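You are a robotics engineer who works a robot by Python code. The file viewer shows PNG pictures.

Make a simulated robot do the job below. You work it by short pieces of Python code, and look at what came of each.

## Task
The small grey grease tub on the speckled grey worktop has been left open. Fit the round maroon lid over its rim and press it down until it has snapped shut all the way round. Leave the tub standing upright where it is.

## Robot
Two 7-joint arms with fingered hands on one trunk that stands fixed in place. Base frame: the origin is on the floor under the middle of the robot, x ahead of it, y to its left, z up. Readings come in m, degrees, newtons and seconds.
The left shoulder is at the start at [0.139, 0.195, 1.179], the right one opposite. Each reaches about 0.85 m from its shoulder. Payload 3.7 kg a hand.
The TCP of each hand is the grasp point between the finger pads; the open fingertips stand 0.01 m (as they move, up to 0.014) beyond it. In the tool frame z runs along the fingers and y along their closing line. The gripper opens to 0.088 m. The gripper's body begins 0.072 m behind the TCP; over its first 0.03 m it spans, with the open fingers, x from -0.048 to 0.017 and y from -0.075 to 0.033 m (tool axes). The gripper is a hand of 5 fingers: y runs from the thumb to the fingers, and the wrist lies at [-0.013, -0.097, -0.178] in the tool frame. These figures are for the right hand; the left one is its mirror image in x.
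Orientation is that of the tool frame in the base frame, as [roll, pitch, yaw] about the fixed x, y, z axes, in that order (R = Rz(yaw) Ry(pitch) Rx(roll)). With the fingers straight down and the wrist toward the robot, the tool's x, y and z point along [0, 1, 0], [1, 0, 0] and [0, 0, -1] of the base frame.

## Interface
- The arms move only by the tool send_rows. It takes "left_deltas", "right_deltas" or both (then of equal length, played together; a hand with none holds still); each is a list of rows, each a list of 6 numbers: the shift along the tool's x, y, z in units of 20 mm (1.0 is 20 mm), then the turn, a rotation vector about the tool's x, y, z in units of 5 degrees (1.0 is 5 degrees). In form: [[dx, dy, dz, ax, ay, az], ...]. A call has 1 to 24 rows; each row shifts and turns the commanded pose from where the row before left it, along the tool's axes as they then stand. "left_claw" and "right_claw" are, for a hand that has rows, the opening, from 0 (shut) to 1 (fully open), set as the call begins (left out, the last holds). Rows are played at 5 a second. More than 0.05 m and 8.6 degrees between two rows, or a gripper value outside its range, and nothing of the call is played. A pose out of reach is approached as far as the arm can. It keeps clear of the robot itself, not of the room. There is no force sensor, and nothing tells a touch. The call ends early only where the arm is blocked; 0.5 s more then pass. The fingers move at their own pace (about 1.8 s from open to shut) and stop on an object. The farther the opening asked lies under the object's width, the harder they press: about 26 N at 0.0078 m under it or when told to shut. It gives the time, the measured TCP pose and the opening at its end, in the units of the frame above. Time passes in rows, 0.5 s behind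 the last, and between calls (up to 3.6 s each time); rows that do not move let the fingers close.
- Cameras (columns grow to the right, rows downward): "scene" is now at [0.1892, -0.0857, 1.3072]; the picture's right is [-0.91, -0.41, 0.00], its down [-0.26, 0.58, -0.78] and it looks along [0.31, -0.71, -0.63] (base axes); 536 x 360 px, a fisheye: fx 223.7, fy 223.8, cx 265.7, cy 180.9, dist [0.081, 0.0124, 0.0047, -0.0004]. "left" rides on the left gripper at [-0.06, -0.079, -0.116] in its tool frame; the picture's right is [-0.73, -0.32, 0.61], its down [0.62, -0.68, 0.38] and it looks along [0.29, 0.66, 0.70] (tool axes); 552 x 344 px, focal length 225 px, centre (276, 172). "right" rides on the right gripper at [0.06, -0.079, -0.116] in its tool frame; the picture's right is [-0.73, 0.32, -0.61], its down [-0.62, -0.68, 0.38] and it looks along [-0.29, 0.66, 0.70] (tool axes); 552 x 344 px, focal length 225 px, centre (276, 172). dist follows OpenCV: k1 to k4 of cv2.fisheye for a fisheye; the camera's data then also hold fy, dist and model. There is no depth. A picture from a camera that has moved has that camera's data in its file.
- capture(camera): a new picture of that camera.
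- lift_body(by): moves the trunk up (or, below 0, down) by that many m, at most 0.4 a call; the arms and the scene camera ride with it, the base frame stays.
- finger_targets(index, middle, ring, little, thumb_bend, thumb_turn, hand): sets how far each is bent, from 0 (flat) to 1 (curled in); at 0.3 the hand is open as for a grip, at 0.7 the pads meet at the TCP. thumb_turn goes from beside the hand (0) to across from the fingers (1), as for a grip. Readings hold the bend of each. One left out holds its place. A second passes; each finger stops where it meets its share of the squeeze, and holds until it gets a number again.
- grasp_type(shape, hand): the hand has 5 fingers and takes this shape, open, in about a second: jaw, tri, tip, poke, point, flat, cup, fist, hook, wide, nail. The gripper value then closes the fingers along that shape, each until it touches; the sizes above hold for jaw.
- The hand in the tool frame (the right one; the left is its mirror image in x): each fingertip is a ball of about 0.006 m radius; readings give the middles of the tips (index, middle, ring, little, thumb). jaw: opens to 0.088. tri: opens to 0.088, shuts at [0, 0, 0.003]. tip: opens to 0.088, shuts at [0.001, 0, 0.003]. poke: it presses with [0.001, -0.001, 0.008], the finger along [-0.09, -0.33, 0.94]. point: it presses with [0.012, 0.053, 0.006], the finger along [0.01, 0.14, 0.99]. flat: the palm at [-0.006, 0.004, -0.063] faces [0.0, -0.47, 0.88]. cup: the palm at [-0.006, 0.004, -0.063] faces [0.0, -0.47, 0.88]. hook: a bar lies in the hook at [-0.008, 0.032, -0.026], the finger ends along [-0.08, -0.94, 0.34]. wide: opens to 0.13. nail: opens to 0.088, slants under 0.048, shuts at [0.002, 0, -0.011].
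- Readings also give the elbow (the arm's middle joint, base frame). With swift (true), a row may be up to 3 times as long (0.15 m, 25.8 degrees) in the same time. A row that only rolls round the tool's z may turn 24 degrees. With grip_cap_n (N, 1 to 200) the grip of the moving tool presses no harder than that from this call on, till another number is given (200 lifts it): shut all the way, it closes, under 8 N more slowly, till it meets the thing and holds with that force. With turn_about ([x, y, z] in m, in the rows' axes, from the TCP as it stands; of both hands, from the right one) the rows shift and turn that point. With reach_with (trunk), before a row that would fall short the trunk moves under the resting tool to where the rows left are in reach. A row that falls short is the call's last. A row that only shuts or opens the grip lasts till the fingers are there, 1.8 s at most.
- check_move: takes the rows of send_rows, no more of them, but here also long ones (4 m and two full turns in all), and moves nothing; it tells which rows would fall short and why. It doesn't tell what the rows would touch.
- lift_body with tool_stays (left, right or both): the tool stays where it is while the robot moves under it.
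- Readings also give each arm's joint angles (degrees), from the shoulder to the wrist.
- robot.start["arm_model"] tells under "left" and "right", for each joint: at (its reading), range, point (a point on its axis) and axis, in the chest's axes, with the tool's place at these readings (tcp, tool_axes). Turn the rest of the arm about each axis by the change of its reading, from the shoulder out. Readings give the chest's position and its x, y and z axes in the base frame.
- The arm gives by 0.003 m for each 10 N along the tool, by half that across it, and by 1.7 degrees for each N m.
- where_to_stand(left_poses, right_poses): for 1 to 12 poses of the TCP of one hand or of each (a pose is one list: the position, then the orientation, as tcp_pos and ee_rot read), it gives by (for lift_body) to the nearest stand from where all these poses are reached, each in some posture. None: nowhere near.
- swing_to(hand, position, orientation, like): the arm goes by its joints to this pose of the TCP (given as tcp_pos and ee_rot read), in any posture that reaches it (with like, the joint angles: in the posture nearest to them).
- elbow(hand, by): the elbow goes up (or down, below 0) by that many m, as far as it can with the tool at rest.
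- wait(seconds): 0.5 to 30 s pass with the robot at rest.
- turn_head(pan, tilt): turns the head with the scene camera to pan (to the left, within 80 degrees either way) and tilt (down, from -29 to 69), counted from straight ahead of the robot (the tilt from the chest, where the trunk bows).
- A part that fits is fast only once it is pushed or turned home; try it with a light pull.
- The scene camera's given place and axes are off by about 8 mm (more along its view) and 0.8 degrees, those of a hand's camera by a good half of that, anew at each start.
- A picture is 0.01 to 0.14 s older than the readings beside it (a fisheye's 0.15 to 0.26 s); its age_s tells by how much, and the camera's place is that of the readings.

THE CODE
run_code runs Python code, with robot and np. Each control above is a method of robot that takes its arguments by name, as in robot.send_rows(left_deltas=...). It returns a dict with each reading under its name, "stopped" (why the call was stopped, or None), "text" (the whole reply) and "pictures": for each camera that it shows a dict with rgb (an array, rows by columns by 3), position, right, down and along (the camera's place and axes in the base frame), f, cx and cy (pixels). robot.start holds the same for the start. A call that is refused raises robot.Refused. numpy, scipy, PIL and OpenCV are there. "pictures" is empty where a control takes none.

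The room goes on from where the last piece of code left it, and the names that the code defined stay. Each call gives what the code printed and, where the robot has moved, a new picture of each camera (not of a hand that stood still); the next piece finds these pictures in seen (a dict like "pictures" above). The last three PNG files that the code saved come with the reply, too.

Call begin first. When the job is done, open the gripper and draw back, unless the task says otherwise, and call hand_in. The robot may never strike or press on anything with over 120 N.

Request:
begin()

```text
The code runs in /workdir/runs/start0.
time: 0.0
left_tcp_pos: [0.6025, -0.0663, 1.1465]
left_ee_rot: [-180.0, 0.0, 89.9]
left_grip_width: 0.0877
left_shape: jaw
left_bend: [0.3, 0.3, 0.3, 0.3, 0.3, 0.97]
left_fingertips: [[-0.0051, 0.0485, 0.0021], [0.0086, 0.049, 0.0025], [0.0234, 0.0503, -0.0001], [0.0365, 0.0478, -0.0163], [-0.0006, -0.0495, 0.0008]]
left_joint angles: [101.3, 6.2, -57.2, 98.0, 46.2, -115.2, 68.5]
left_elbow: [0.4704, 0.2073, 1.1569]
right_tcp_pos: [0.3297, -0.4975, 1.1981]
right_ee_rot: [-179.9, 0.0, 89.9]
right_grip_width: 0.0874
right_shape: jaw
right_bend: [0.3, 0.3, 0.3, 0.3, 0.3, 0.97]
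right_fingertips: [[0.0043, 0.0487, 0.0024], [-0.0084, 0.0498, 0.0028], [-0.0233, 0.0501, 0.0], [-0.0361, 0.0477, -0.016], [-0.0003, -0.0493, 0.0002]]
right_joint angles: [-13.7, 69.1, 93.8, 117.5, 94.5, -115.2, 7.4]
right_elbow: [0.0907, -0.518, 1.1025]
trunk travel left (down, up): [-0.2, 0.215]
chest position: [0.1204, 0.0007, 1.1849]
chest axes: [[0.954, 0.0, -0.2998], [0.0, 1.0, 0.0], [0.2998, 0.0, 0.954]]
head pan, tilt: [-66.1, 39.1]
at 0 s; pictures: scene, right, left
```

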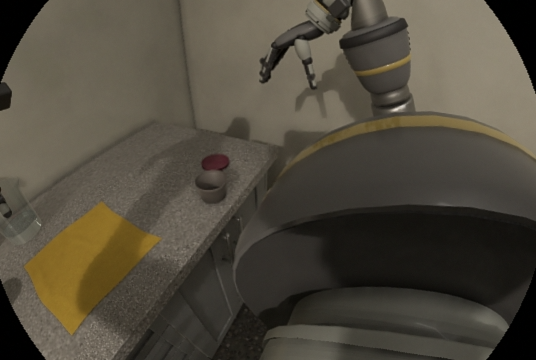

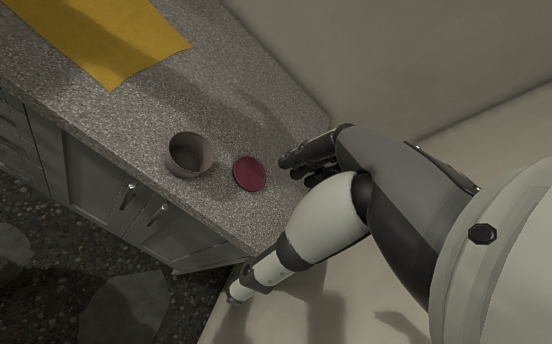

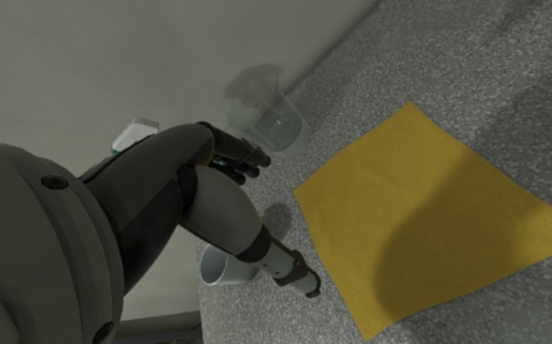

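```python
import numpy as np, cv2
from PIL import Image
s=robot.start
for k,v in s.items():
    if k not in('pictures','text'): print(k,v)
for c,p in s['pictures'].items():
    print(c,{k:v for k,v in p.items() if k!='rgb'})
def up(p,box,sc,name):
    im=Image.fromarray(p['rgb']).crop(box); im=im.resize((im.width*sc,im.height*sc),Image.BICUBIC); im.save(name)
up(s['pictures']['scene'],(140,100,300,240),6,'a.png')
up(s['pictures']['right'],(140,100,300,220),6,'b.png')
```

```text
stopped None
time 0.0
left_tcp_pos [0.6025, -0.0663, 1.1465]
left_ee_rot [-180.0, 0.0, 89.9]
left_grip_width 0.0877
left_shape jaw
left_bend [0.3, 0.3, 0.3, 0.3, 0.3, 0.97]
left_fingertips [[-0.0051, 0.0485, 0.0021], [0.0086, 0.049, 0.0025], [0.0234, 0.0503, -0.0001], [0.0365, 0.0478, -0.0163], [-0.0006, -0.0495, 0.0008]]
left_joint angles [101.3, 6.2, -57.2, 98.0, 46.2, -115.2, 68.5]
left_elbow [0.4704, 0.2073, 1.1569]
right_tcp_pos [0.3297, -0.4975, 1.1981]
right_ee_rot [-179.9, 0.0, 89.9]
right_grip_width 0.0874
right_shape jaw
right_bend [0.3, 0.3, 0.3, 0.3, 0.3, 0.97]
right_fingertips [[0.0043, 0.0487, 0.0024], [-0.0084, 0.0498, 0.0028], [-0.0233, 0.0501, 0.0], [-0.0361, 0.0477, -0.016], [-0.0003, -0.0493, 0.0002]]
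right_joint angles [-13.7, 69.1, 93.8, 117.5, 94.5, -115.2, 7.4]
right_elbow [0.0907, -0.518, 1.1025]
trunk travel left (down, up) [-0.2, 0.215]
chest position [0.1204, 0.0007, 1.1849]
chest axes [[0.954, 0.0, -0.2998], [0.0, 1.0, 0.0], [0.2998, 0.0, 0.954]]
head pan, tilt [-66.1, 39.1]
arm_model {'left': {'at': [101.3, 6.24, -57.16, 98.04, 46.21, -115.17, 68.51], 'range': [[-66.0, 170.0], [-23.0, 147.0], [-147.0, 147.0], [2.0, 144.0], [-164.0, 164.0], [-115.0, 115.0], [-172.0, 172.0]], 'point': [[0.02, 0.125, 0.0], [0.02, 0.195, 0.0], [0.1173, 0.2058, 0.0195], [0.3439, 0.2061, 0.0813], [0.3577, 0.123, 0.1403], [0.3258, -0.0529, 0.2483], [0.3705, -0.0529, 0.2163]], 'axis': [[0.0, -1.0, 0.0], [-0.196, 0.0, 0.9806], [-0.9748, -0.1086, -0.1948], [0.2224, -0.5391, -0.8123], [0.1531, 0.8422, -0.517], [-0.5411, -0.3664, -0.757], [-0.8135, -0.0001, 0.5815]], 'slides': [False, False, False, False, False, False, False], 'tcp': [0.4715, -0.0655, 0.1077], 'tool_axes': [[0.0, 1.0, 0.0001], [0.954, 0.0, 0.2997], [0.2997, 0.0001, -0.954]]}, 'right': {'at': [-13.68, 69.13, 93.82, 117.51, 94.51, -115.17, 7.38], 'range': [[-66.0, 170.0], [-23.0, 147.0], [-147.0, 147.0], [2.0, 144.0], [-164.0, 164.0], [-115.0, 115.0], [-172.0, 172.0]], 'point': [[0.02, -0.125, 0.0], [0.02, -0.195, 0.0], [0.0116, -0.2883, -0.0346], [-0.0034, -0.5166, -0.0876], [0.014, -0.535, 0.0121], [0.051, -0.5107, 0.2162], [0.0957, -0.5107, 0.1842]], 'axis': [[0.0, -1.0, 0.0], [-0.9716, 0.0, 0.2365], [-0.0843, -0.9344, -0.3462], [-0.9842, 0.0237, 0.1756], [0.1772, 0.1162, 0.9773], [0.0747, -0.9917, 0.1044], [0.8129, -0.0001, -0.5825]], 'slides': [False, False, False, False, False, False, False], 'tcp': [0.1965, -0.4981, 0.0754], 'tool_axes': [[0.0001, 1.0, 0.0], [0.9544, -0.0001, 0.2986], [0.2986, -0.0001, -0.9544]]}}
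scene {'position': array([ 0.1892, -0.0857,  1.3072]), 'right': array([-0.9141, -0.4056,  0.    ]), 'down': array([-0.2558,  0.5765, -0.776 ]), 'along': array([ 0.3147, -0.7093, -0.6307]), 'f': 223.7, 'cx': 265.7, 'cy': 180.9, 'fy': 223.8, 'dist': array([ 0.081 ,  0.0124,  0.0047, -0.0004]), 'model': 'fisheye', 'age_s': 0.247}
right {'position': array([ 0.2526, -0.439 ,  1.3127]), 'right': array([ 0.3229, -0.7265,  0.6066]), 'down': array([-0.6831, -0.6225, -0.382 ]), 'along': array([ 0.6551, -0.2909, -0.6973]), 'f': 225.2, 'cx': 276.0, 'cy': 172.0, 'age_s': 0.038}
left {'position': array([ 0.5232, -0.1249,  1.2638]), 'right': array([-0.3229, -0.726 , -0.6072]), 'down': array([-0.6815,  0.6235, -0.3831]), 'along': array([ 0.6567,  0.2902, -0.6961]), 'f': 225.2, 'cx': 276.0, 'cy': 172.0, 'age_s': 0.026}
at 0 s; pictures: a.png, b.png
```

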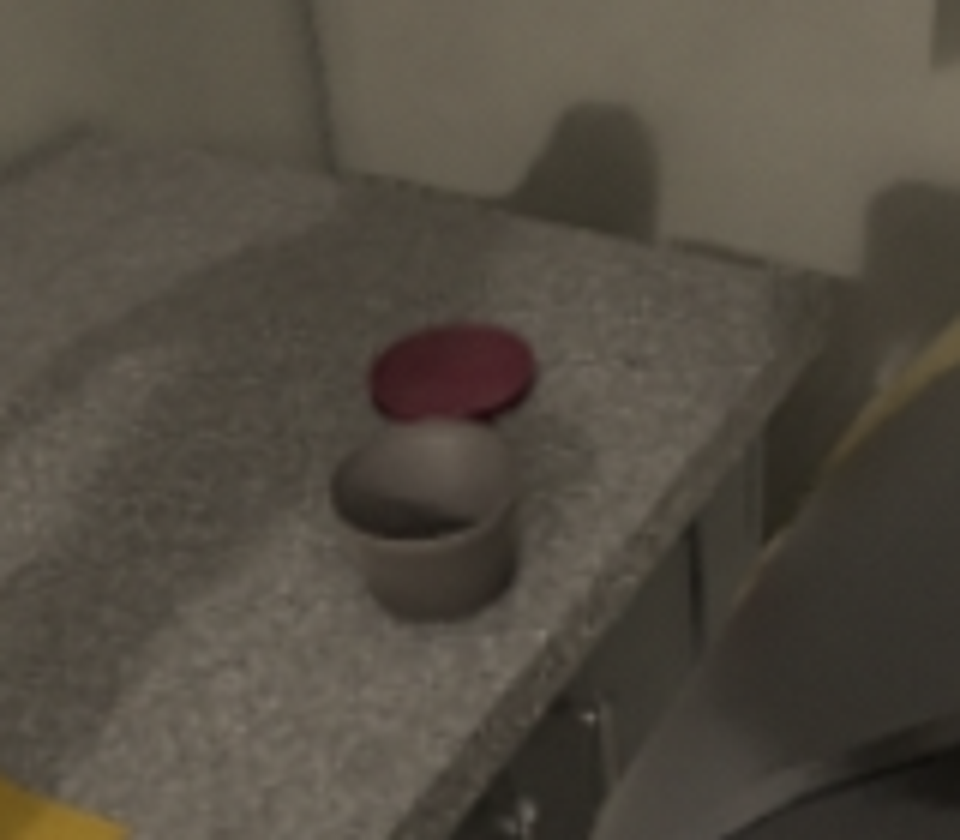

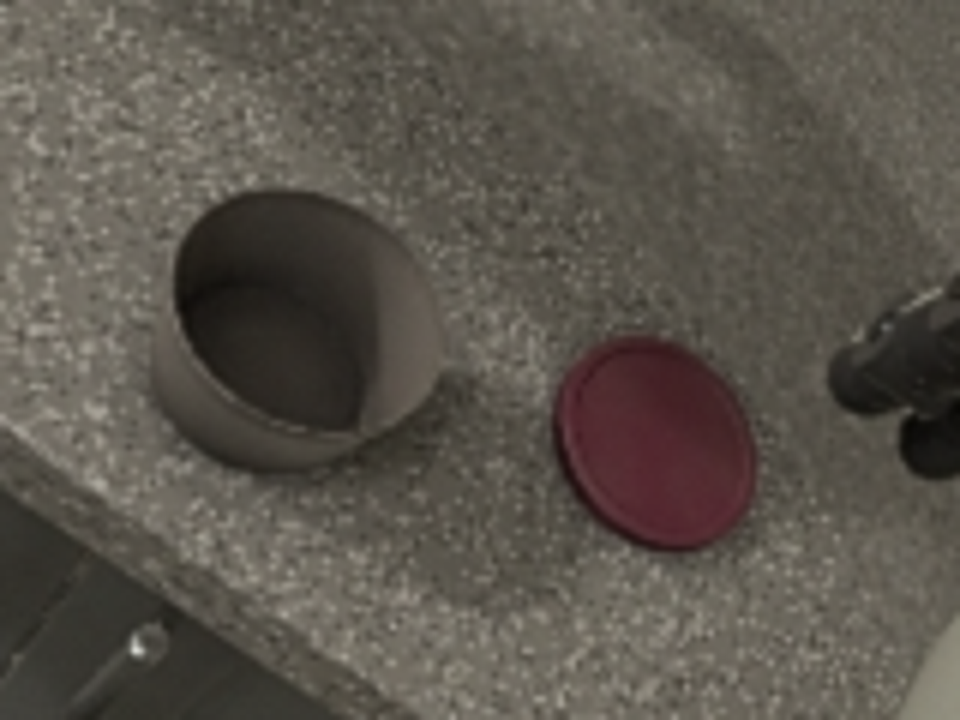

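```python
from scipy.spatial.transform import Rotation as Rot
from scipy.optimize import least_squares
def ray(p,u,v):
    if p.get('model')=='fisheye':
        K=np.array([[p['f'],0,p['cx']],[0,p['fy'],p['cy']],[0,0,1]])
        x,y=cv2.fisheye.undistortPoints(np.array([[[u,v]]],float),K,np.array(p['dist']))[0,0]
    else:
        x=(u-p['cx'])/p['f']; y=(v-p['cy'])/p['f']
    d=x*np.array(p['right'])+y*np.array(p['down'])+np.array(p['along'])
    return np.array(p['position']),d/np.linalg.norm(d)
def proj(p,P):
    P=np.atleast_2d(P)-np.array(p['position'])
    c=np.stack([P@p['right'],P@p['down'],P@p['along']],1)
    if p.get('model')=='fisheye':
        r=np.hypot(c[:,0],c[:,1]); th=np.arctan2(r,c[:,2]); k=p['dist']
        td=th*(1+k[0]*th**2+k[1]*th**4+k[2]*th**6+k[3]*th**8)
        return np.stack([p['cx']+p['f']*td*c[:,0]/r,p['cy']+p['fy']*td*c[:,1]/r],1)
    return np.stack([p['cx']+p['f']*c[:,0]/c[:,2],p['cy']+p['f']*c[:,1]/c[:,2]],1)
def tri(rs):
    A=np.zeros((3,3));b=np.zeros(3)
    for o,d in rs:
        M=np.eye(3)-np.outer(d,d);A+=M;b+=M@o
    P=np.linalg.solve(A,b)
    return P,[np.linalg.norm(np.cross(P-o,d)) for o,d in rs]
def onz(p,u,v,z):
    o,d=ray(p,u,v); return o+d*(z-o[2])/d[2]
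S=s['pictures']['scene'];Rr=s['pictures']['right'];L=s['pictures']['left']
print('lid',tri([ray(S,140+452/6-.5,100+372/6-.5),ray(Rr,140+657/6-.5,100+440/6-.5)]))
print('tub',tri([ray(S,140+425/6-.5,100+478/6-.5),ray(Rr,140+310/6-.5,100+312/6-.5)]))
print('cloth',tri([ray(S,159,240),ray(Rr,110,90)]),tri([ray(S,103,202),ray(Rr,191,46),ray(L,409,101)]))
for z in (0.85,0.88,0.9):
    print(z,[onz(Rr,*q,z).round(3) for q in [(140+555/6,100+410/6),(140+757/6,100+470/6),(255,255),(332,118),(140,171)]])
```

```text
lid (array([ 0.56556451, -0.54383839,  0.92029335]), [np.float64(0.0005664268212890858), np.float64(0.0005664268212890987)])
tub (array([ 0.48898854, -0.42316132,  0.96207248]), [np.float64(0.0016842593490040728), np.float64(0.0016842593490040392)])
cloth (array([ 0.52680909, -0.24550106,  0.90132563]), [np.float64(0.0014945760231663359), np.float64(0.0014945760231663194)]) (array([ 0.77659154, -0.25242346,  0.90926768]), [np.float64(0.003456909977480415), np.float64(0.004214372178198263), np.float64(0.004250345297015368)])
0.85 [array([ 0.598, -0.519,  0.85 ]), array([ 0.644, -0.613,  0.85 ]), array([ 0.446, -0.673,  0.85 ]), array([ 1.167, -0.767,  0.85 ]), array([ 0.454, -0.373,  0.85 ])]
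0.88 [array([ 0.576, -0.514,  0.88 ]), array([ 0.619, -0.602,  0.88 ]), array([ 0.433, -0.658,  0.88 ]), array([ 1.108, -0.746,  0.88 ]), array([ 0.441, -0.378,  0.88 ])]
0.9 [array([ 0.561, -0.511,  0.9  ]), array([ 0.602, -0.594,  0.9  ]), array([ 0.425, -0.648,  0.9  ]), array([ 1.068, -0.731,  0.9  ]), array([ 0.433, -0.38 ,  0.9  ])]
at 0 s; pictures: none, as the robot has not moved
```

```python
def Rm(e): return Rot.from_euler('xyz',e,degrees=True).as_matrix()
last=dict(s)
def upd(r):
    global last
    last=r; return r
def pose(h,r=None):
    r=r or last
    return np.array(r[h+'_tcp_pos']),Rm(r[h+'_ee_rot'])
def show(r,h='right'):
    print('t',r['time'],'stopped',r['stopped'],'pos',r[h+'_tcp_pos'],'rot',r[h+'_ee_rot'],'w',r[h+'_grip_width'],'elbow',r[h+'_elbow'],'j',r[h+'_joint angles'])
r=upd(robot.turn_head(pan=-40,tilt=35))
print(r['text'])
p=robot.capture(camera='scene')
print(p.keys())
```

```text
time: 1.3
left_tcp_pos: [0.6025, -0.0663, 1.1465]
left_ee_rot: [-180.0, 0.0, 89.9]
left_grip_width: 0.0877
left_shape: jaw
left_bend: [0.3, 0.3, 0.3, 0.3, 0.3, 0.97]
left_fingertips: [[-0.0051, 0.0485, 0.0021], [0.0086, 0.049, 0.0025], [0.0234, 0.0503, -0.0001], [0.0365, 0.0478, -0.0163], [-0.0006, -0.0495, 0.0008]]
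left_joint angles: [101.3, 6.2, -57.2, 98.0, 46.2, -115.2, 68.5]
left_elbow: [0.4704, 0.2073, 1.1569]
right_tcp_pos: [0.3297, -0.4975, 1.1981]
right_ee_rot: [-179.9, 0.0, 89.9]
right_grip_width: 0.0874
right_shape: jaw
right_bend: [0.3, 0.3, 0.3, 0.3, 0.3, 0.97]
right_fingertips: [[0.0043, 0.0487, 0.0024], [-0.0084, 0.0498, 0.0028], [-0.0233, 0.0501, 0.0], [-0.0361, 0.0477, -0.016], [-0.0003, -0.0493, 0.0002]]
right_joint angles: [-13.7, 69.1, 93.8, 117.5, 94.5, -115.2, 7.4]
right_elbow: [0.0907, -0.518, 1.1025]
trunk travel left (down, up): [-0.2, 0.215]
chest position: [0.1204, 0.0007, 1.1849]
chest axes: [[0.954, 0.0, -0.2998], [0.0, 1.0, 0.0], [0.2998, 0.0, 0.954]]
head pan, tilt: [-40.0, 34.9]
dict_keys(['stopped', 'text', 'taken', 'pictures'])
at 1 s; pictures: scene
```

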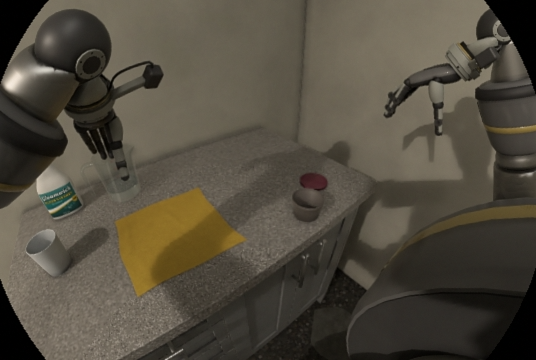

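```python
S2=seen['scene']
for q in [(340,268),(358,281)]: print('floor/wall',onz(S2,*q,0))
for q in [(375,183),(262,128),(300,142),(250,275)]: print('top',onz(S2,*q,0.905))
print(onz(Rr,232,268,0),onz(Rr,200,335,0))
up(S2,(270,150,390,240),8,'a.png')
for tgt in [[0.56,-0.545,0.92],[0.49,-0.423,1.0]]:
    print(robot.where_to_stand(right_poses=[tgt+[180,0,90]]))
```

```text
floor/wall [ 0.53678724 -0.99065922  0.        ]
floor/wall [ 0.38586158 -0.99557197  0.        ]
top [ 0.42912621 -0.71113859  0.905     ]
top [ 1.03435888 -0.71728193  0.905     ]
top [ 0.8035308 -0.7412538  0.905    ]
top [ 0.43633094 -0.19728361  0.905     ]
[ 0.6560888  -0.99473588  0.        ] [ 0.31018687 -0.99179986  0.        ]
{'stopped': None, 'text': 'by: 0.0', 'by': 0.0, 'pictures': {}}
{'stopped': None, 'text': 'by: 0.0', 'by': 0.0, 'pictures': {}}
at 1 s; pictures: scene, a.png
```

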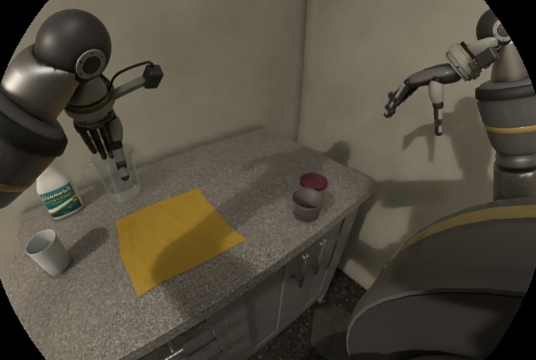

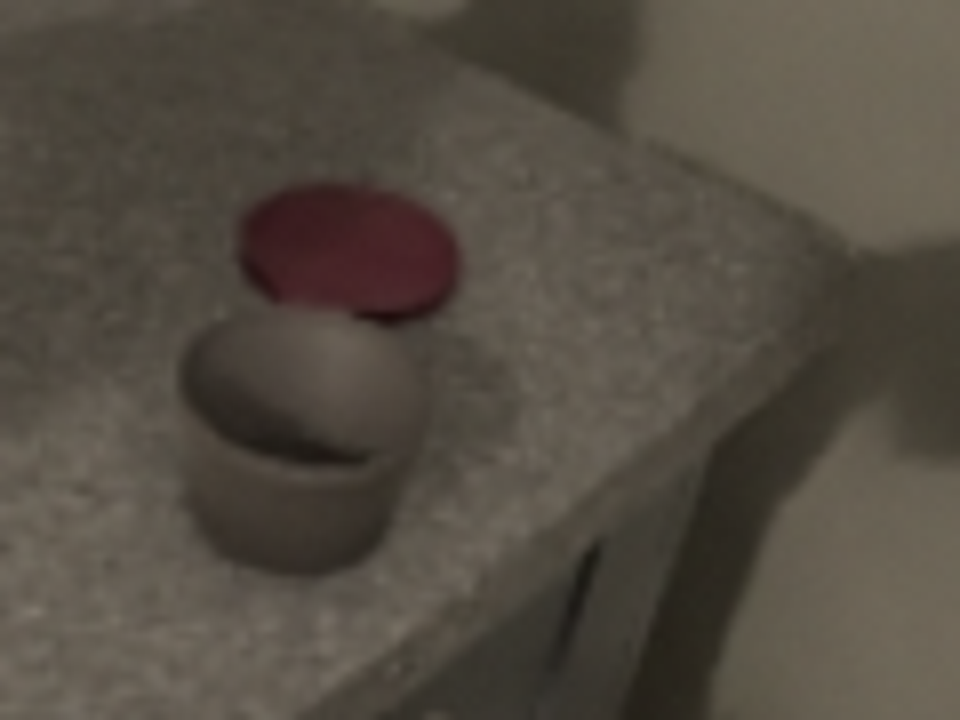

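```python
cmd={'right':pose('right'),'left':pose('left')}
def mkrows(p0,R0,p1,R1,step=0.02,astep=5.0,n=None):
    rv=Rot.from_matrix(R0.T@R1).as_rotvec()
    if n is None: n=max(1,int(np.ceil(max(np.linalg.norm(p1-p0)/step,np.degrees(np.linalg.norm(rv))/astep))))
    rows=[];Rc=R0.copy();dR=Rot.from_rotvec(rv/n).as_matrix()
    for i in range(n):
        d=Rc.T@((p1-p0)/n)
        rows.append([float(x) for x in list(d/0.02)+list(np.degrees(rv/n)/5)])
        Rc=Rc@dR
    return rows
def move(h,p1,R1=None,step=0.02,astep=5.0,claw=None,pad=0,frm='meas',check=False,quiet=False,**kw):
    p0,R0=pose(h) if frm=='meas' else cmd[h]
    p1=np.array(p1,float)
    if R1 is None: R1=cmd[h][1]
    rows=mkrows(p0,R0,p1,R1,step,astep)+[[0.]*6]*pad
    if check: return robot.check_move(**{h+'_deltas':mkrows(p0,R0,p1,R1,n=min(24,len(rows)))})['text']
    for i in range(0,len(rows),24):
        a={h+'_deltas':rows[i:i+24]}
        if claw is not None: a[h+'_claw']=claw
        r=upd(robot.send_rows(**a,**kw))
        if r['stopped']: break
    cmd[h]=(p1,R1)
    if not quiet: show(r,h)
    return r
def Rdown(yaw=0): return Rot.from_euler('z',yaw,degrees=True).as_matrix()@np.array([[0,1,0],[1,0,0],[0,0,-1.]])
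print(move('right',[0.40,-0.50,1.07],Rdown(0),check=True))
r=move('right',[0.40,-0.50,1.07],Rdown(0),pad=2)
print(r['text'])
views=[]
def snap(cam='right'):
    r=upd(robot.wait(seconds=0.5))
    p=robot.capture(camera=cam)['pictures'][cam]
    p=dict(p); p['tcp']=pose('right'); p['tcpL']=pose('left'); p['cam']=cam; p['tips']=np.array(r['right_fingertips'])
    views.append(p); return p
p=snap(); up(p,(0,0,552,344),3,'a.png')
```

```text
every row is in reach
right fingertips at the last pose, as now bent (base frame): [[0.449, -0.495, 1.068], [0.45, -0.509, 1.067], [0.45, -0.523, 1.07], [0.448, -0.536, 1.086], [0.35, -0.501, 1.069]]
t 3.5 stopped None pos [0.3982, -0.5003, 1.0719] rot [-179.9, 0.0, 89.9] w 0.0878 elbow [0.0484, -0.5004, 1.0753] j [-26.7, 60.6, 77.9, 121.8, 84.0, -88.3, 2.9]
time: 3.5
left_tcp_pos: [0.6024, -0.0662, 1.1467]
left_ee_rot: [-180.0, 0.0, 89.9]
left_grip_width: 0.0877
left_shape: jaw
left_bend: [0.3, 0.3, 0.3, 0.3, 0.3, 0.97]
left_fingertips: [[-0.0051, 0.0485, 0.0021], [0.0086, 0.049, 0.0025], [0.0234, 0.0503, -0.0001], [0.0365, 0.0478, -0.0163], [-0.0006, -0.0495, 0.0008]]
left_joint angles: [101.9, 6.1, -56.9, 98.3, 46.3, -115.6, 68.6]
left_elbow: [0.4735, 0.2028, 1.1577]
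right_tcp_pos: [0.3982, -0.5003, 1.0719]
right_ee_rot: [-179.9, 0.0, 89.9]
right_grip_width: 0.0878
right_shape: jaw
right_bend: [0.3, 0.3, 0.3, 0.3, 0.3, 0.97]
right_fingertips: [[0.0043, 0.0487, 0.0024], [-0.0084, 0.0498, 0.0028], [-0.0233, 0.0501, 0.0], [-0.0361, 0.0477, -0.016], [-0.0003, -0.0493, 0.0002]]
right_joint angles: [-26.7, 60.6, 77.9, 121.8, 84.0, -88.3, 2.9]
right_elbow: [0.0484, -0.5004, 1.0753]
right joints allow a turn about the tool's z of: [80.0, -100.0]
trunk travel left (down, up): [-0.2, 0.215]
chest position: [0.1211, -0.0001, 1.1834]
chest axes: [[0.9519, 0.0, -0.3064], [0.0, 1.0, 0.0], [0.3064, 0.0, 0.9519]]
head pan, tilt: [-40.0, 34.9]
at 4 s; pictures: scene, right, a.png
```

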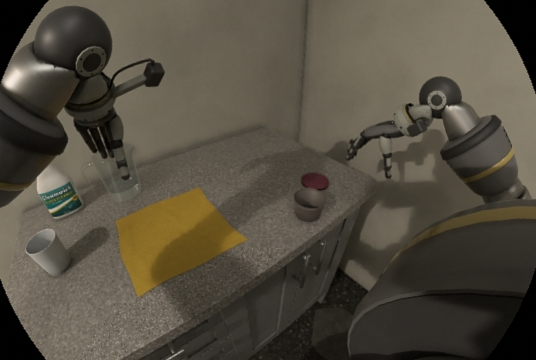

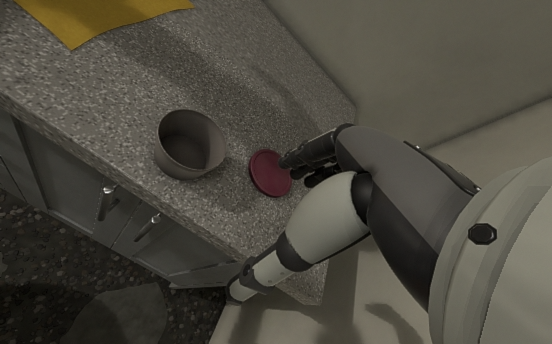

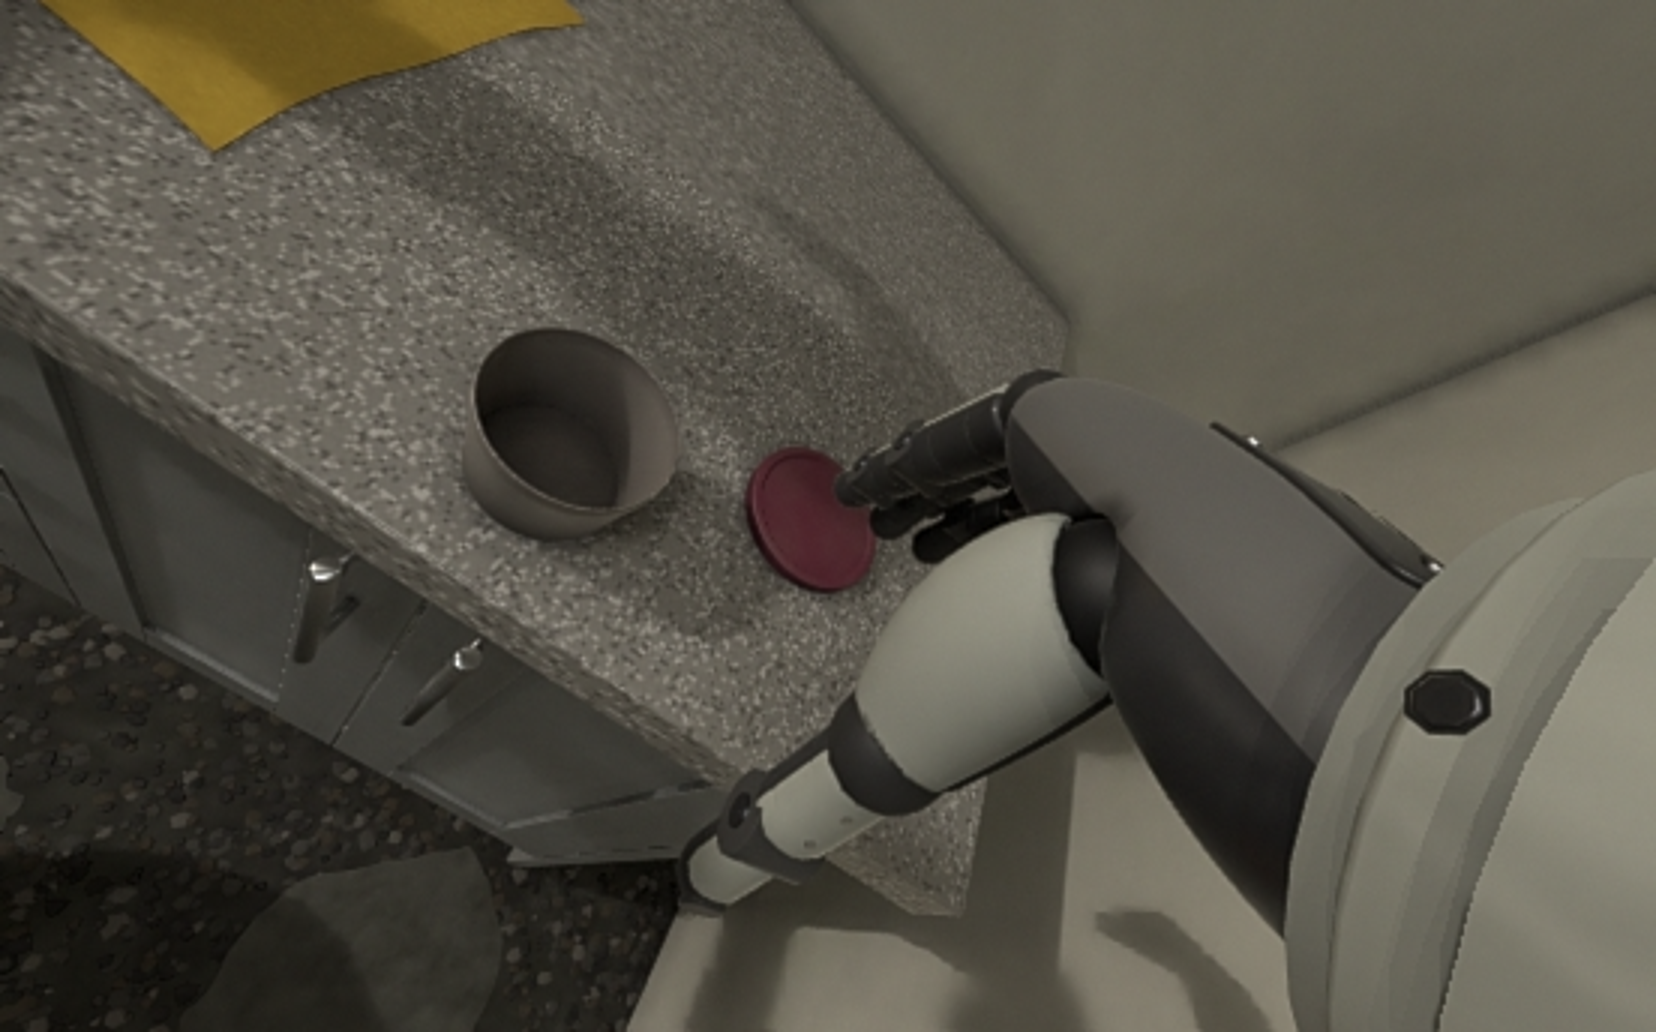

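```python
print(views[-1]['tcp'][0])
def sheet(ps,name,cols=2,sc=1.5):
    ims=[cv2.resize(p['rgb'],(int(552*sc),int(344*sc)),interpolation=cv2.INTER_CUBIC) for p in ps]
    while len(ims)%cols: ims.append(np.zeros_like(ims[0]))
    Image.fromarray(np.vstack([np.hstack(ims[i:i+cols]) for i in range(0,len(ims),cols)])).save(name)
poses=[([0.50,-0.58,1.03],0),([0.55,-0.56,1.03],30),([0.50,-0.45,1.04],0),([0.47,-0.52,1.04],-30)]
for P,y in poses:
    t=move('right',P,Rdown(y),check=True); print(t.split('\n')[0])
    if not t.startswith('every'): continue
    move('right',P,Rdown(y),pad=2); snap(); print(views[-1]['tcp'][0])
sheet(views[-4:],'a.png')
```

```text
[ 0.3982 -0.5004  1.0721]
every row is in reach
t 6.0 stopped None pos [0.5018, -0.5809, 1.0293] rot [-179.9, 0.0, 89.9] w 0.0878 elbow [0.1188, -0.5235, 1.1263] j [-25.0, 76.4, 59.1, 94.3, 85.8, -69.3, -8.0]
[ 0.5018 -0.5808  1.0291]
every row is in reach
t 8.3 stopped None pos [0.5518, -0.5584, 1.0292] rot [179.9, 0.2, 120.0] w 0.0878 elbow [0.1798, -0.5273, 1.1883] j [-25.5, 92.0, 46.9, 77.1, 116.4, -66.4, -46.3]
[ 0.5518 -0.5584  1.0294]
every row is in reach
t 10.8 stopped None pos [0.498, -0.4493, 1.0397] rot [-179.9, -0.1, 90.2] w 0.0878 elbow [0.1131, -0.524, 1.127] j [-24.2, 75.7, 56.9, 119.1, 76.5, -72.2, 17.6]
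[ 0.4979 -0.4493  1.04  ]
every row is in reach
t 13.2 stopped None pos [0.4691, -0.5212, 1.0402] rot [-179.9, -0.2, 59.6] w 0.0878 elbow [0.0943, -0.5171, 1.1054] j [-23.8, 70.7, 60.1, 118.9, 60.9, -83.6, 39.8]
[ 0.4691 -0.521   1.0402]
at 14 s; pictures: scene, right, a.png
```

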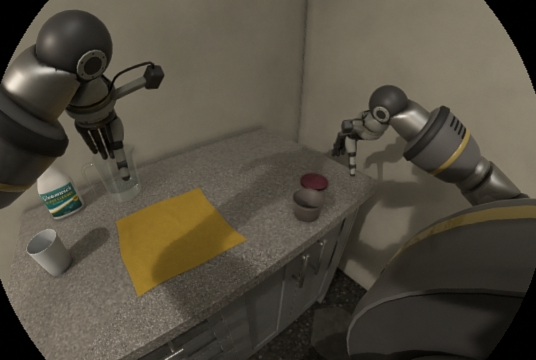

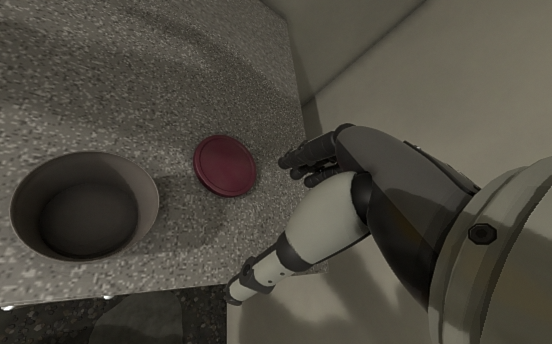

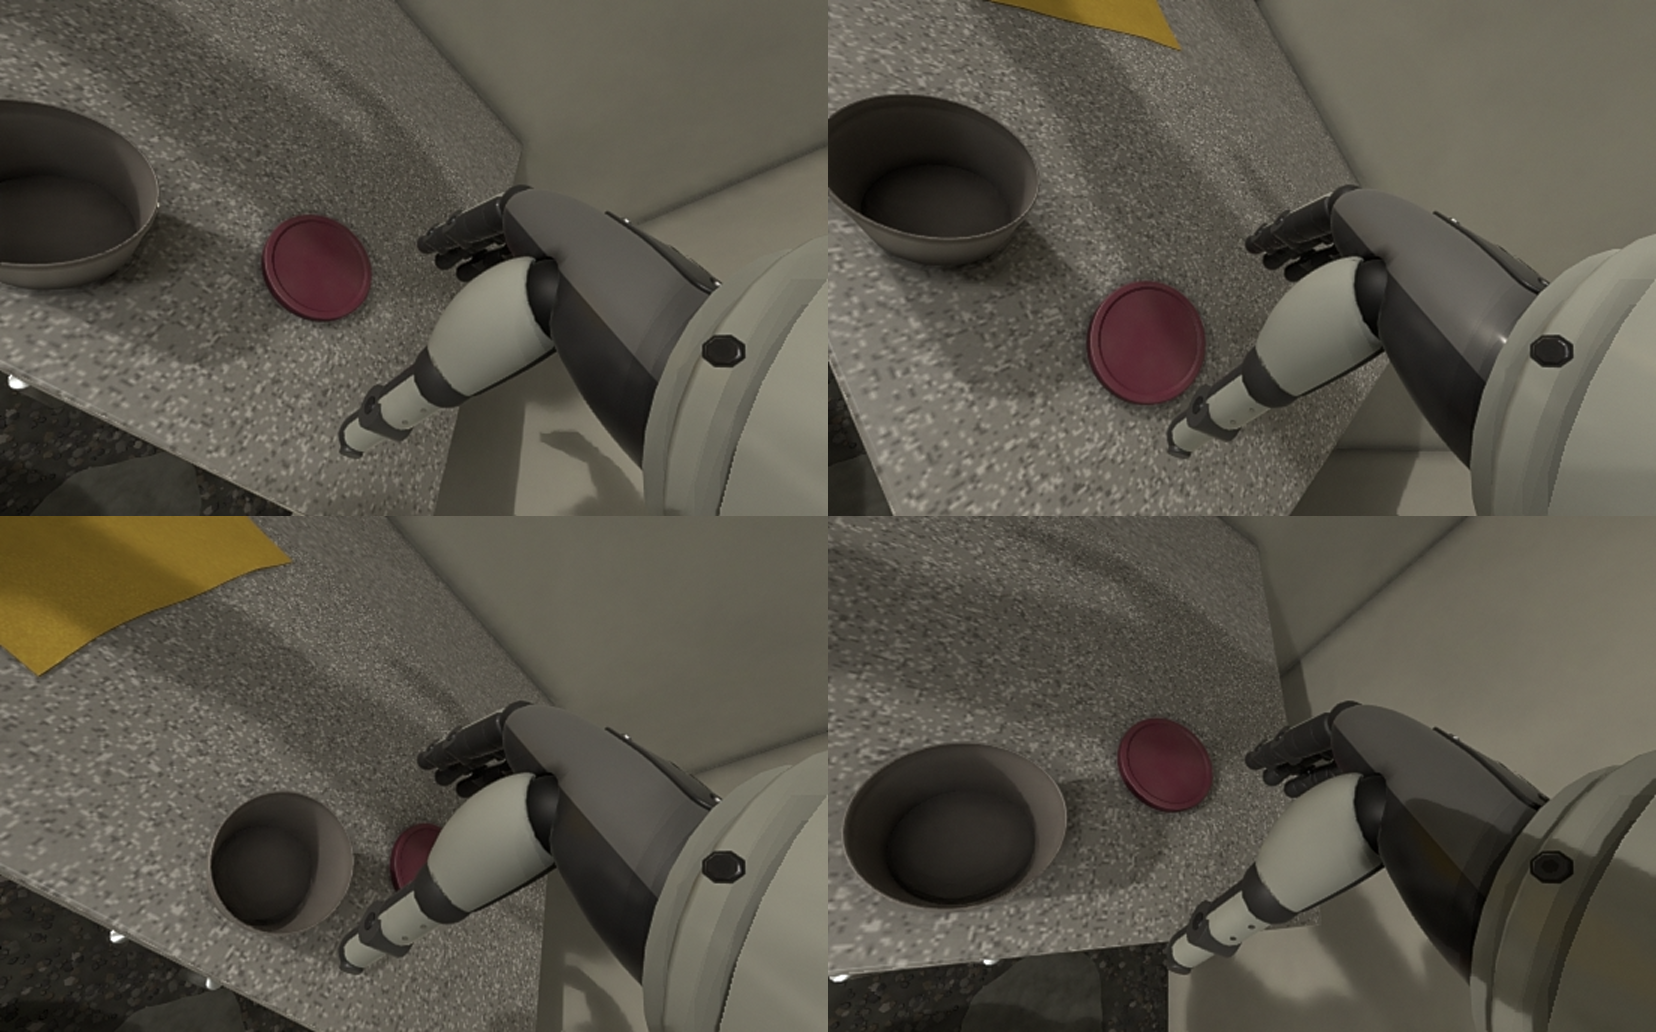

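```python
v0=dict(Rr); v0['tcp']=(np.array(s['right_tcp_pos']),Rm(s['right_ee_rot'])); v0['cam']='right'
V=[v0]+views[:5]
for p in V:
    P,R=p['tcp']; Rc=np.stack([p['right'],p['down'],p['along']],1)
    print((R.T@(p['position']-P)).round(4),(R.T@Rc).round(3).T.tolist())
X0,X1,Y0,Y1,res=0.42,0.80,-0.72,-0.25,0.0007
gx=np.arange(X0,X1,res);gy=np.arange(Y0,Y1,res)
GX,GY=np.meshgrid(gx,gy,indexing='ij')
handmask=np.ones((344,552),np.uint8)
cv2.fillPoly(handmask,[np.array([(272,155),(345,115),(420,135),(552,140),(552,344),(420,344),(365,245),(250,305),(215,310),(220,280),(280,225),(295,195)])],0)
def rect(p,z):
    uv=proj(p,np.stack([GX.ravel(),GY.ravel(),np.full(GX.size,z)],1)).astype(np.float32)
    mx=uv[:,0].reshape(GX.shape);my=uv[:,1].reshape(GX.shape)
    im=cv2.remap(p['rgb'],mx,my,cv2.INTER_CUBIC); m=cv2.remap(handmask,mx,my,cv2.INTER_NEAREST)
    return im,m
rs=[rect(p,0.905) for p in V]
ims=[a*m[...,None] for a,m in rs]
Image.fromarray(np.vstack([np.hstack(ims[:3]),np.hstack(ims[3:])])).save('a.png')
```

```text
[ 0.0584 -0.0774 -0.1145] [[-0.726, 0.323, -0.607], [-0.624, -0.681, 0.383], [-0.29, 0.657, 0.696]]
[ 0.0593 -0.0777 -0.1154] [[-0.725, 0.325, -0.607], [-0.626, -0.68, 0.383], [-0.288, 0.658, 0.696]]
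[ 0.0591 -0.0778 -0.1142] [[-0.725, 0.325, -0.608], [-0.626, -0.679, 0.384], [-0.288, 0.658, 0.695]]
[ 0.0597 -0.0777 -0.1152] [[-0.727, 0.322, -0.607], [-0.623, -0.682, 0.384], [-0.29, 0.657, 0.696]]
[ 0.059  -0.0777 -0.1155] [[-0.726, 0.32, -0.609], [-0.623, -0.681, 0.385], [-0.291, 0.658, 0.694]]
[ 0.0611 -0.0788 -0.1146] [[-0.725, 0.322, -0.608], [-0.624, -0.68, 0.385], [-0.29, 0.659, 0.694]]
at 14 s; pictures: none, as the robot has not moved
```

View /workdir/runs/start0/a.png

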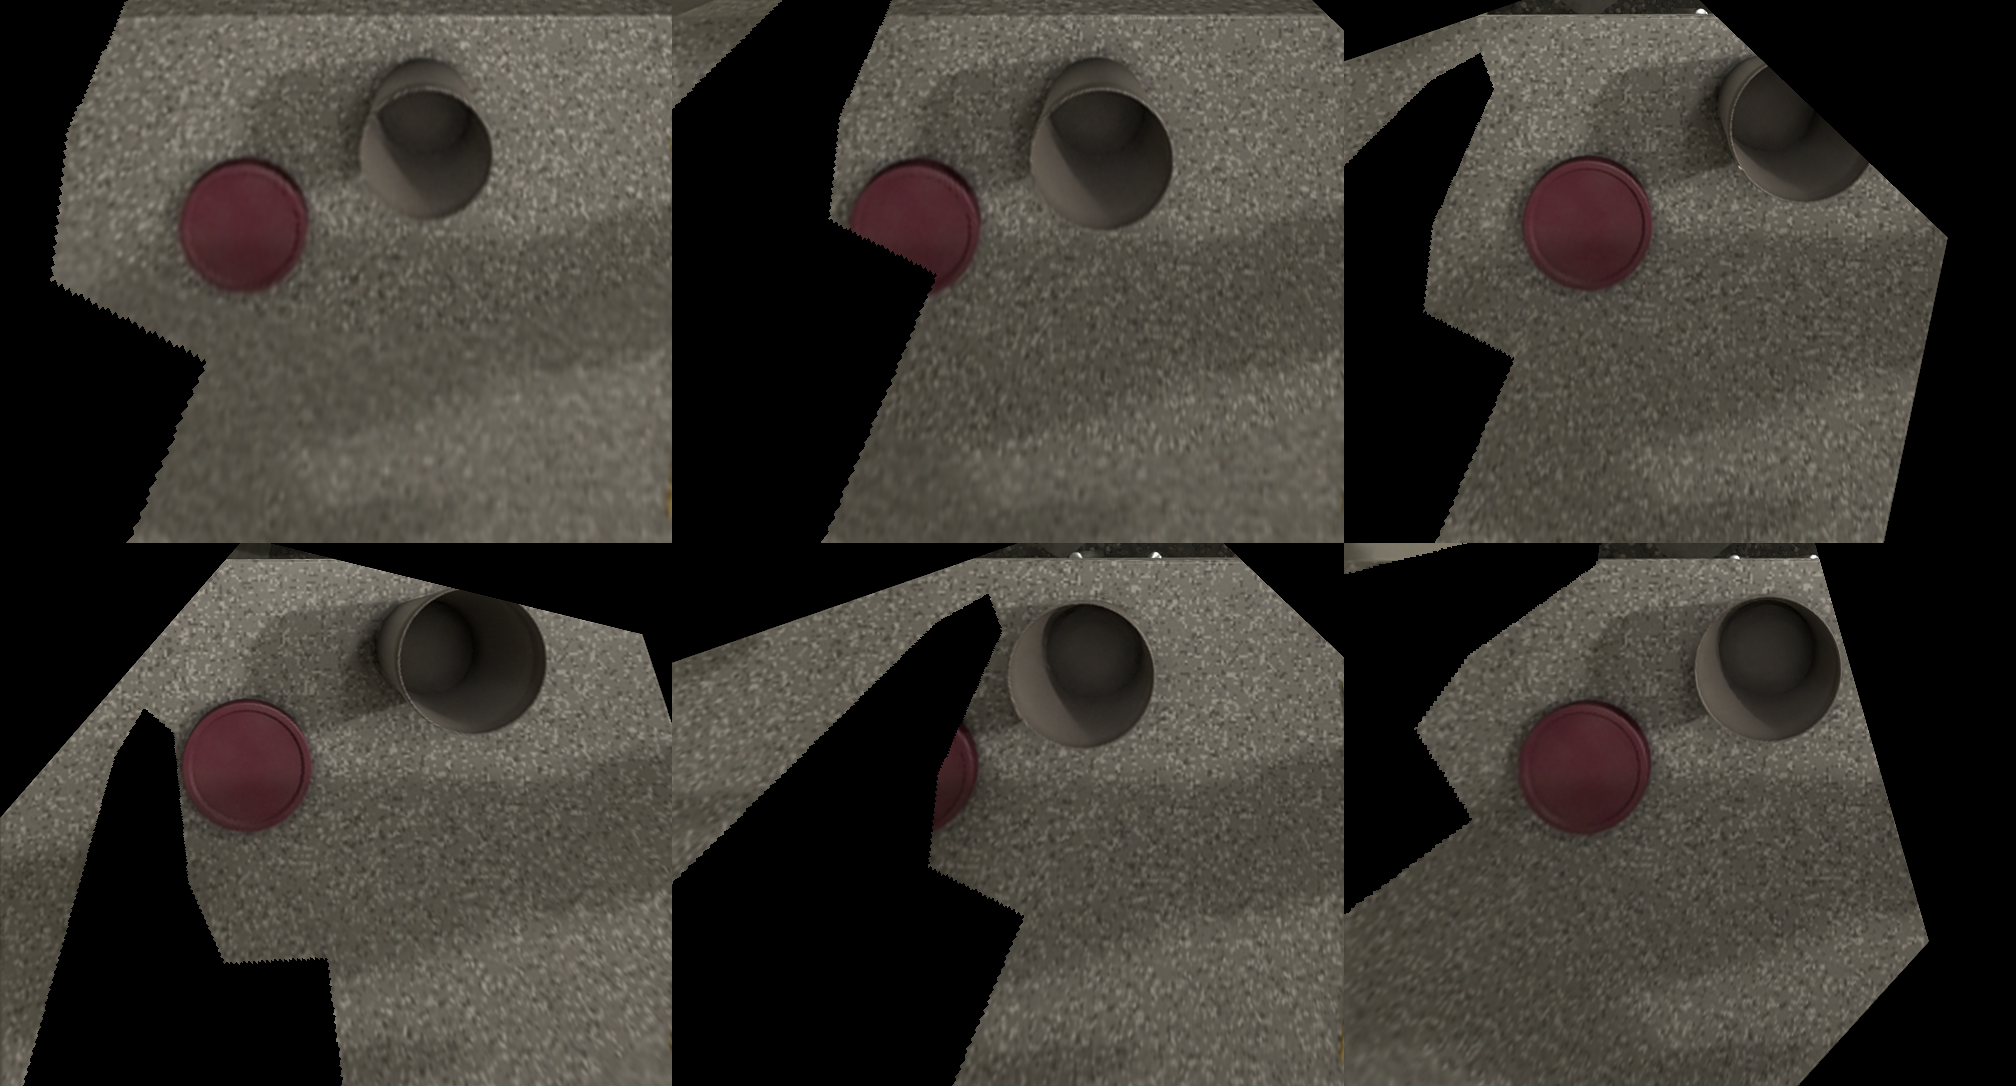

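```python
def hp(im):
    g=cv2.cvtColor(im,cv2.COLOR_RGB2GRAY).astype(np.float32)
    return cv2.GaussianBlur(g,(0,0),1.0)-cv2.GaussianBlur(g,(0,0),6)
def objmask(p,z):
    m=np.ones(GX.shape,np.uint8)
    o=np.array(p['position'])
    for c,rad,zz in [((0.489,-0.423),0.05,0.965),((0.489,-0.423),0.05,0.935),((0.489,-0.423),0.045,0.905),((0.57,-0.548),0.05,0.915)]:
        k=(o[2]-z)/(o[2]-zz); cc=o[:2]+(np.array(c)-o[:2])*k
        m[np.hypot(GX-cc[0],GY-cc[1])<rad*k]=0
    m[GX<0.435]=0; m[GY<-0.70]=0
    return m
def tracks(V,z=0.905,ref=2,W=18,SR=14):
    rs=[rect(p,z) for p in V]
    H=[hp(a) for a,m in rs]; M=[m*objmask(p,z) for (a,m),p in zip(rs,V)]
    T=[]
    for i in range(W+SR,GX.shape[0]-W-SR,30):
        for j in range(W+SR,GX.shape[1]-W-SR,30):
            ok=[k for k in range(len(V)) if M[k][i-W-4:i+W+5,j-W-4:j+W+5].all()]
            if len(ok)<2: continue
            P=np.array([gx[i],gy[j],z])
            k0=min(ok,key=lambda k:np.linalg.norm(V[k]['position']-P))
            t=H[k0][i-W:i+W+1,j-W:j+W+1]; tr={k0:proj(V[k0],P)[0]}
            for k in ok:
                if k==k0: continue
                c=cv2.matchTemplate(H[k][i-W-SR:i+W+SR+1,j-W-SR:j+W+SR+1],t,cv2.TM_CCOEFF_NORMED)
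                a,b=np.unravel_index(c.argmax(),c.shape)
                if c[a,b]<0.55 or a in(0,2*SR) or b in(0,2*SR): continue
                da=0.5*(c[a-1,b]-c[a+1,b])/(c[a-1,b]-2*c[a,b]+c[a+1,b]); db=0.5*(c[a,b-1]-c[a,b+1])/(c[a,b-1]-2*c[a,b]+c[a,b+1])
                tr[k]=proj(V[k],P+np.array([(a+da-SR)*res,(b+db-SR)*res,0]))[0]
            if len(tr)>1: T.append((P,tr))
    return T
T=tracks(V); print(len(T),[sum(k in t for _,t in T) for k in range(len(V))])
def camR(p): 
    U,_,Vt=np.linalg.svd(np.stack([p['right'],p['down'],p['along']],1)); return U@Vt
def corr(p,m,e=np.zeros(6)):
    Rc=camR(p); q=dict(p)
    R2=Rot.from_rotvec(e[3:]).as_matrix()@Rc@Rot.from_rotvec(m[3:6]).as_matrix()
    q['position']=np.array(p['position'])+Rc@m[:3]+e[:3]; q['right'],q['down'],q['along']=R2.T
    return q
def backz(q,uv,z):
    d=((uv[:,0]-q['cx'])/q['f'])[:,None]*q['right']+((uv[:,1]-q['cy'])/q['f'])[:,None]*q['down']+q['along']
    return q['position']+d*((z-q['position'][2])/d[:,2])[:,None]
def bundle(V,T,sp=0.0005,sa=0.1):
    pairs={}
    for P,tr in T:
        ks=list(tr); 
        for k in ks[1:]: pairs.setdefault((ks[0],k),[]).append((tr[ks[0]],tr[k]))
    pairs={k:np.array(v) for k,v in pairs.items()}
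    def f(x,parts=False):
        m=x[:6];z=x[6];E=x[7:].reshape(-1,6)
        Q=[corr(p,m,e) for p,e in zip(V,E)]
        r=np.concatenate([(proj(Q[b],backz(Q[a],v[:,0],z))-v[:,1]).ravel() for (a,b),v in pairs.items()])
        if parts: return r,Q
        r=r/0.2; r=np.sign(r)*np.sqrt(2*(np.sqrt(1+r*r)-1))
        return np.concatenate([r,m[:3]/0.003,m[3:]/np.radians(0.4),E[:,:3].ravel()/sp,E[:,3:].ravel()/np.radians(sa)])
    x0=np.zeros(7+6*len(V));x0[6]=0.905
    o=least_squares(f,x0,x_scale=0.001)
    r,Q=f(o.x,True); C=np.linalg.inv(o.jac.T@o.jac); sd=np.sqrt(np.diag(C))
    print('rms',np.sqrt((r**2).mean()),'med',np.median(abs(r)))
    print('mount',(o.x[:3]*1000).round(2),np.degrees(o.x[3:6]).round(2),'z',o.x[6],'sd',(sd[:3]*1000).round(2),np.degrees(sd[3:6]).round(2),sd[6])
    E=o.x[7:].reshape(-1,6); print(np.hstack([E[:,:3]*1000,np.degrees(E[:,3:])]).round(2))
    return o.x,Q
np.set_printoptions(suppress=True,linewidth=160)
xb,Q=bundle(V,T)
```

```text
180 [160, 138, 114, 125, 112, 102]
rms 0.0493273902905716 med 0.027664422105303288
mount [-0.5  -0.51 -0.28] [-0.37 -0.    0.02] z 0.9051095321440543 sd [1.92 1.33 2.17] [0.1  0.08 0.12] 0.00307424593580235
[[ 0.06  0.16  0.51 -0.01 -0.04  0.09]
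 [ 0.31 -0.22 -0.92 -0.01 -0.04 -0.07]
 [ 0.29  0.49  0.59  0.04 -0.   -0.06]
 [-0.07 -0.34  0.24 -0.01 -0.02 -0.04]
 [-0.4   0.17 -0.62  0.01  0.08  0.04]
 [-0.19 -0.26  0.19  0.01  0.04  0.02]]
at 14 s; pictures: none, as the robot has not moved
```

```python
def crop(p,c,hw,sc,gain=1.6):
    u,v=int(c[0]),int(c[1])
    im=Image.fromarray(np.clip(p['rgb'].astype(float)*gain,0,255).astype(np.uint8)).crop((u-hw,v-hw,u+hw,v+hw))
    return np.array(im.resize((2*hw*sc,2*hw*sc),Image.BICUBIC))
A=np.hstack([crop(V[k],proj(V[k],[0.57,-0.548,0.91])[0],50,7) for k in (2,3)])
Image.fromarray(A).save('lid1.png')
A=np.hstack([crop(V[k],proj(V[k],[0.489,-0.423,0.95])[0],85,5) for k in (3,5)])
Image.fromarray(A).save('tub1.png')
```

```text
at 14 s; pictures: lid1.png, tub1.png
```

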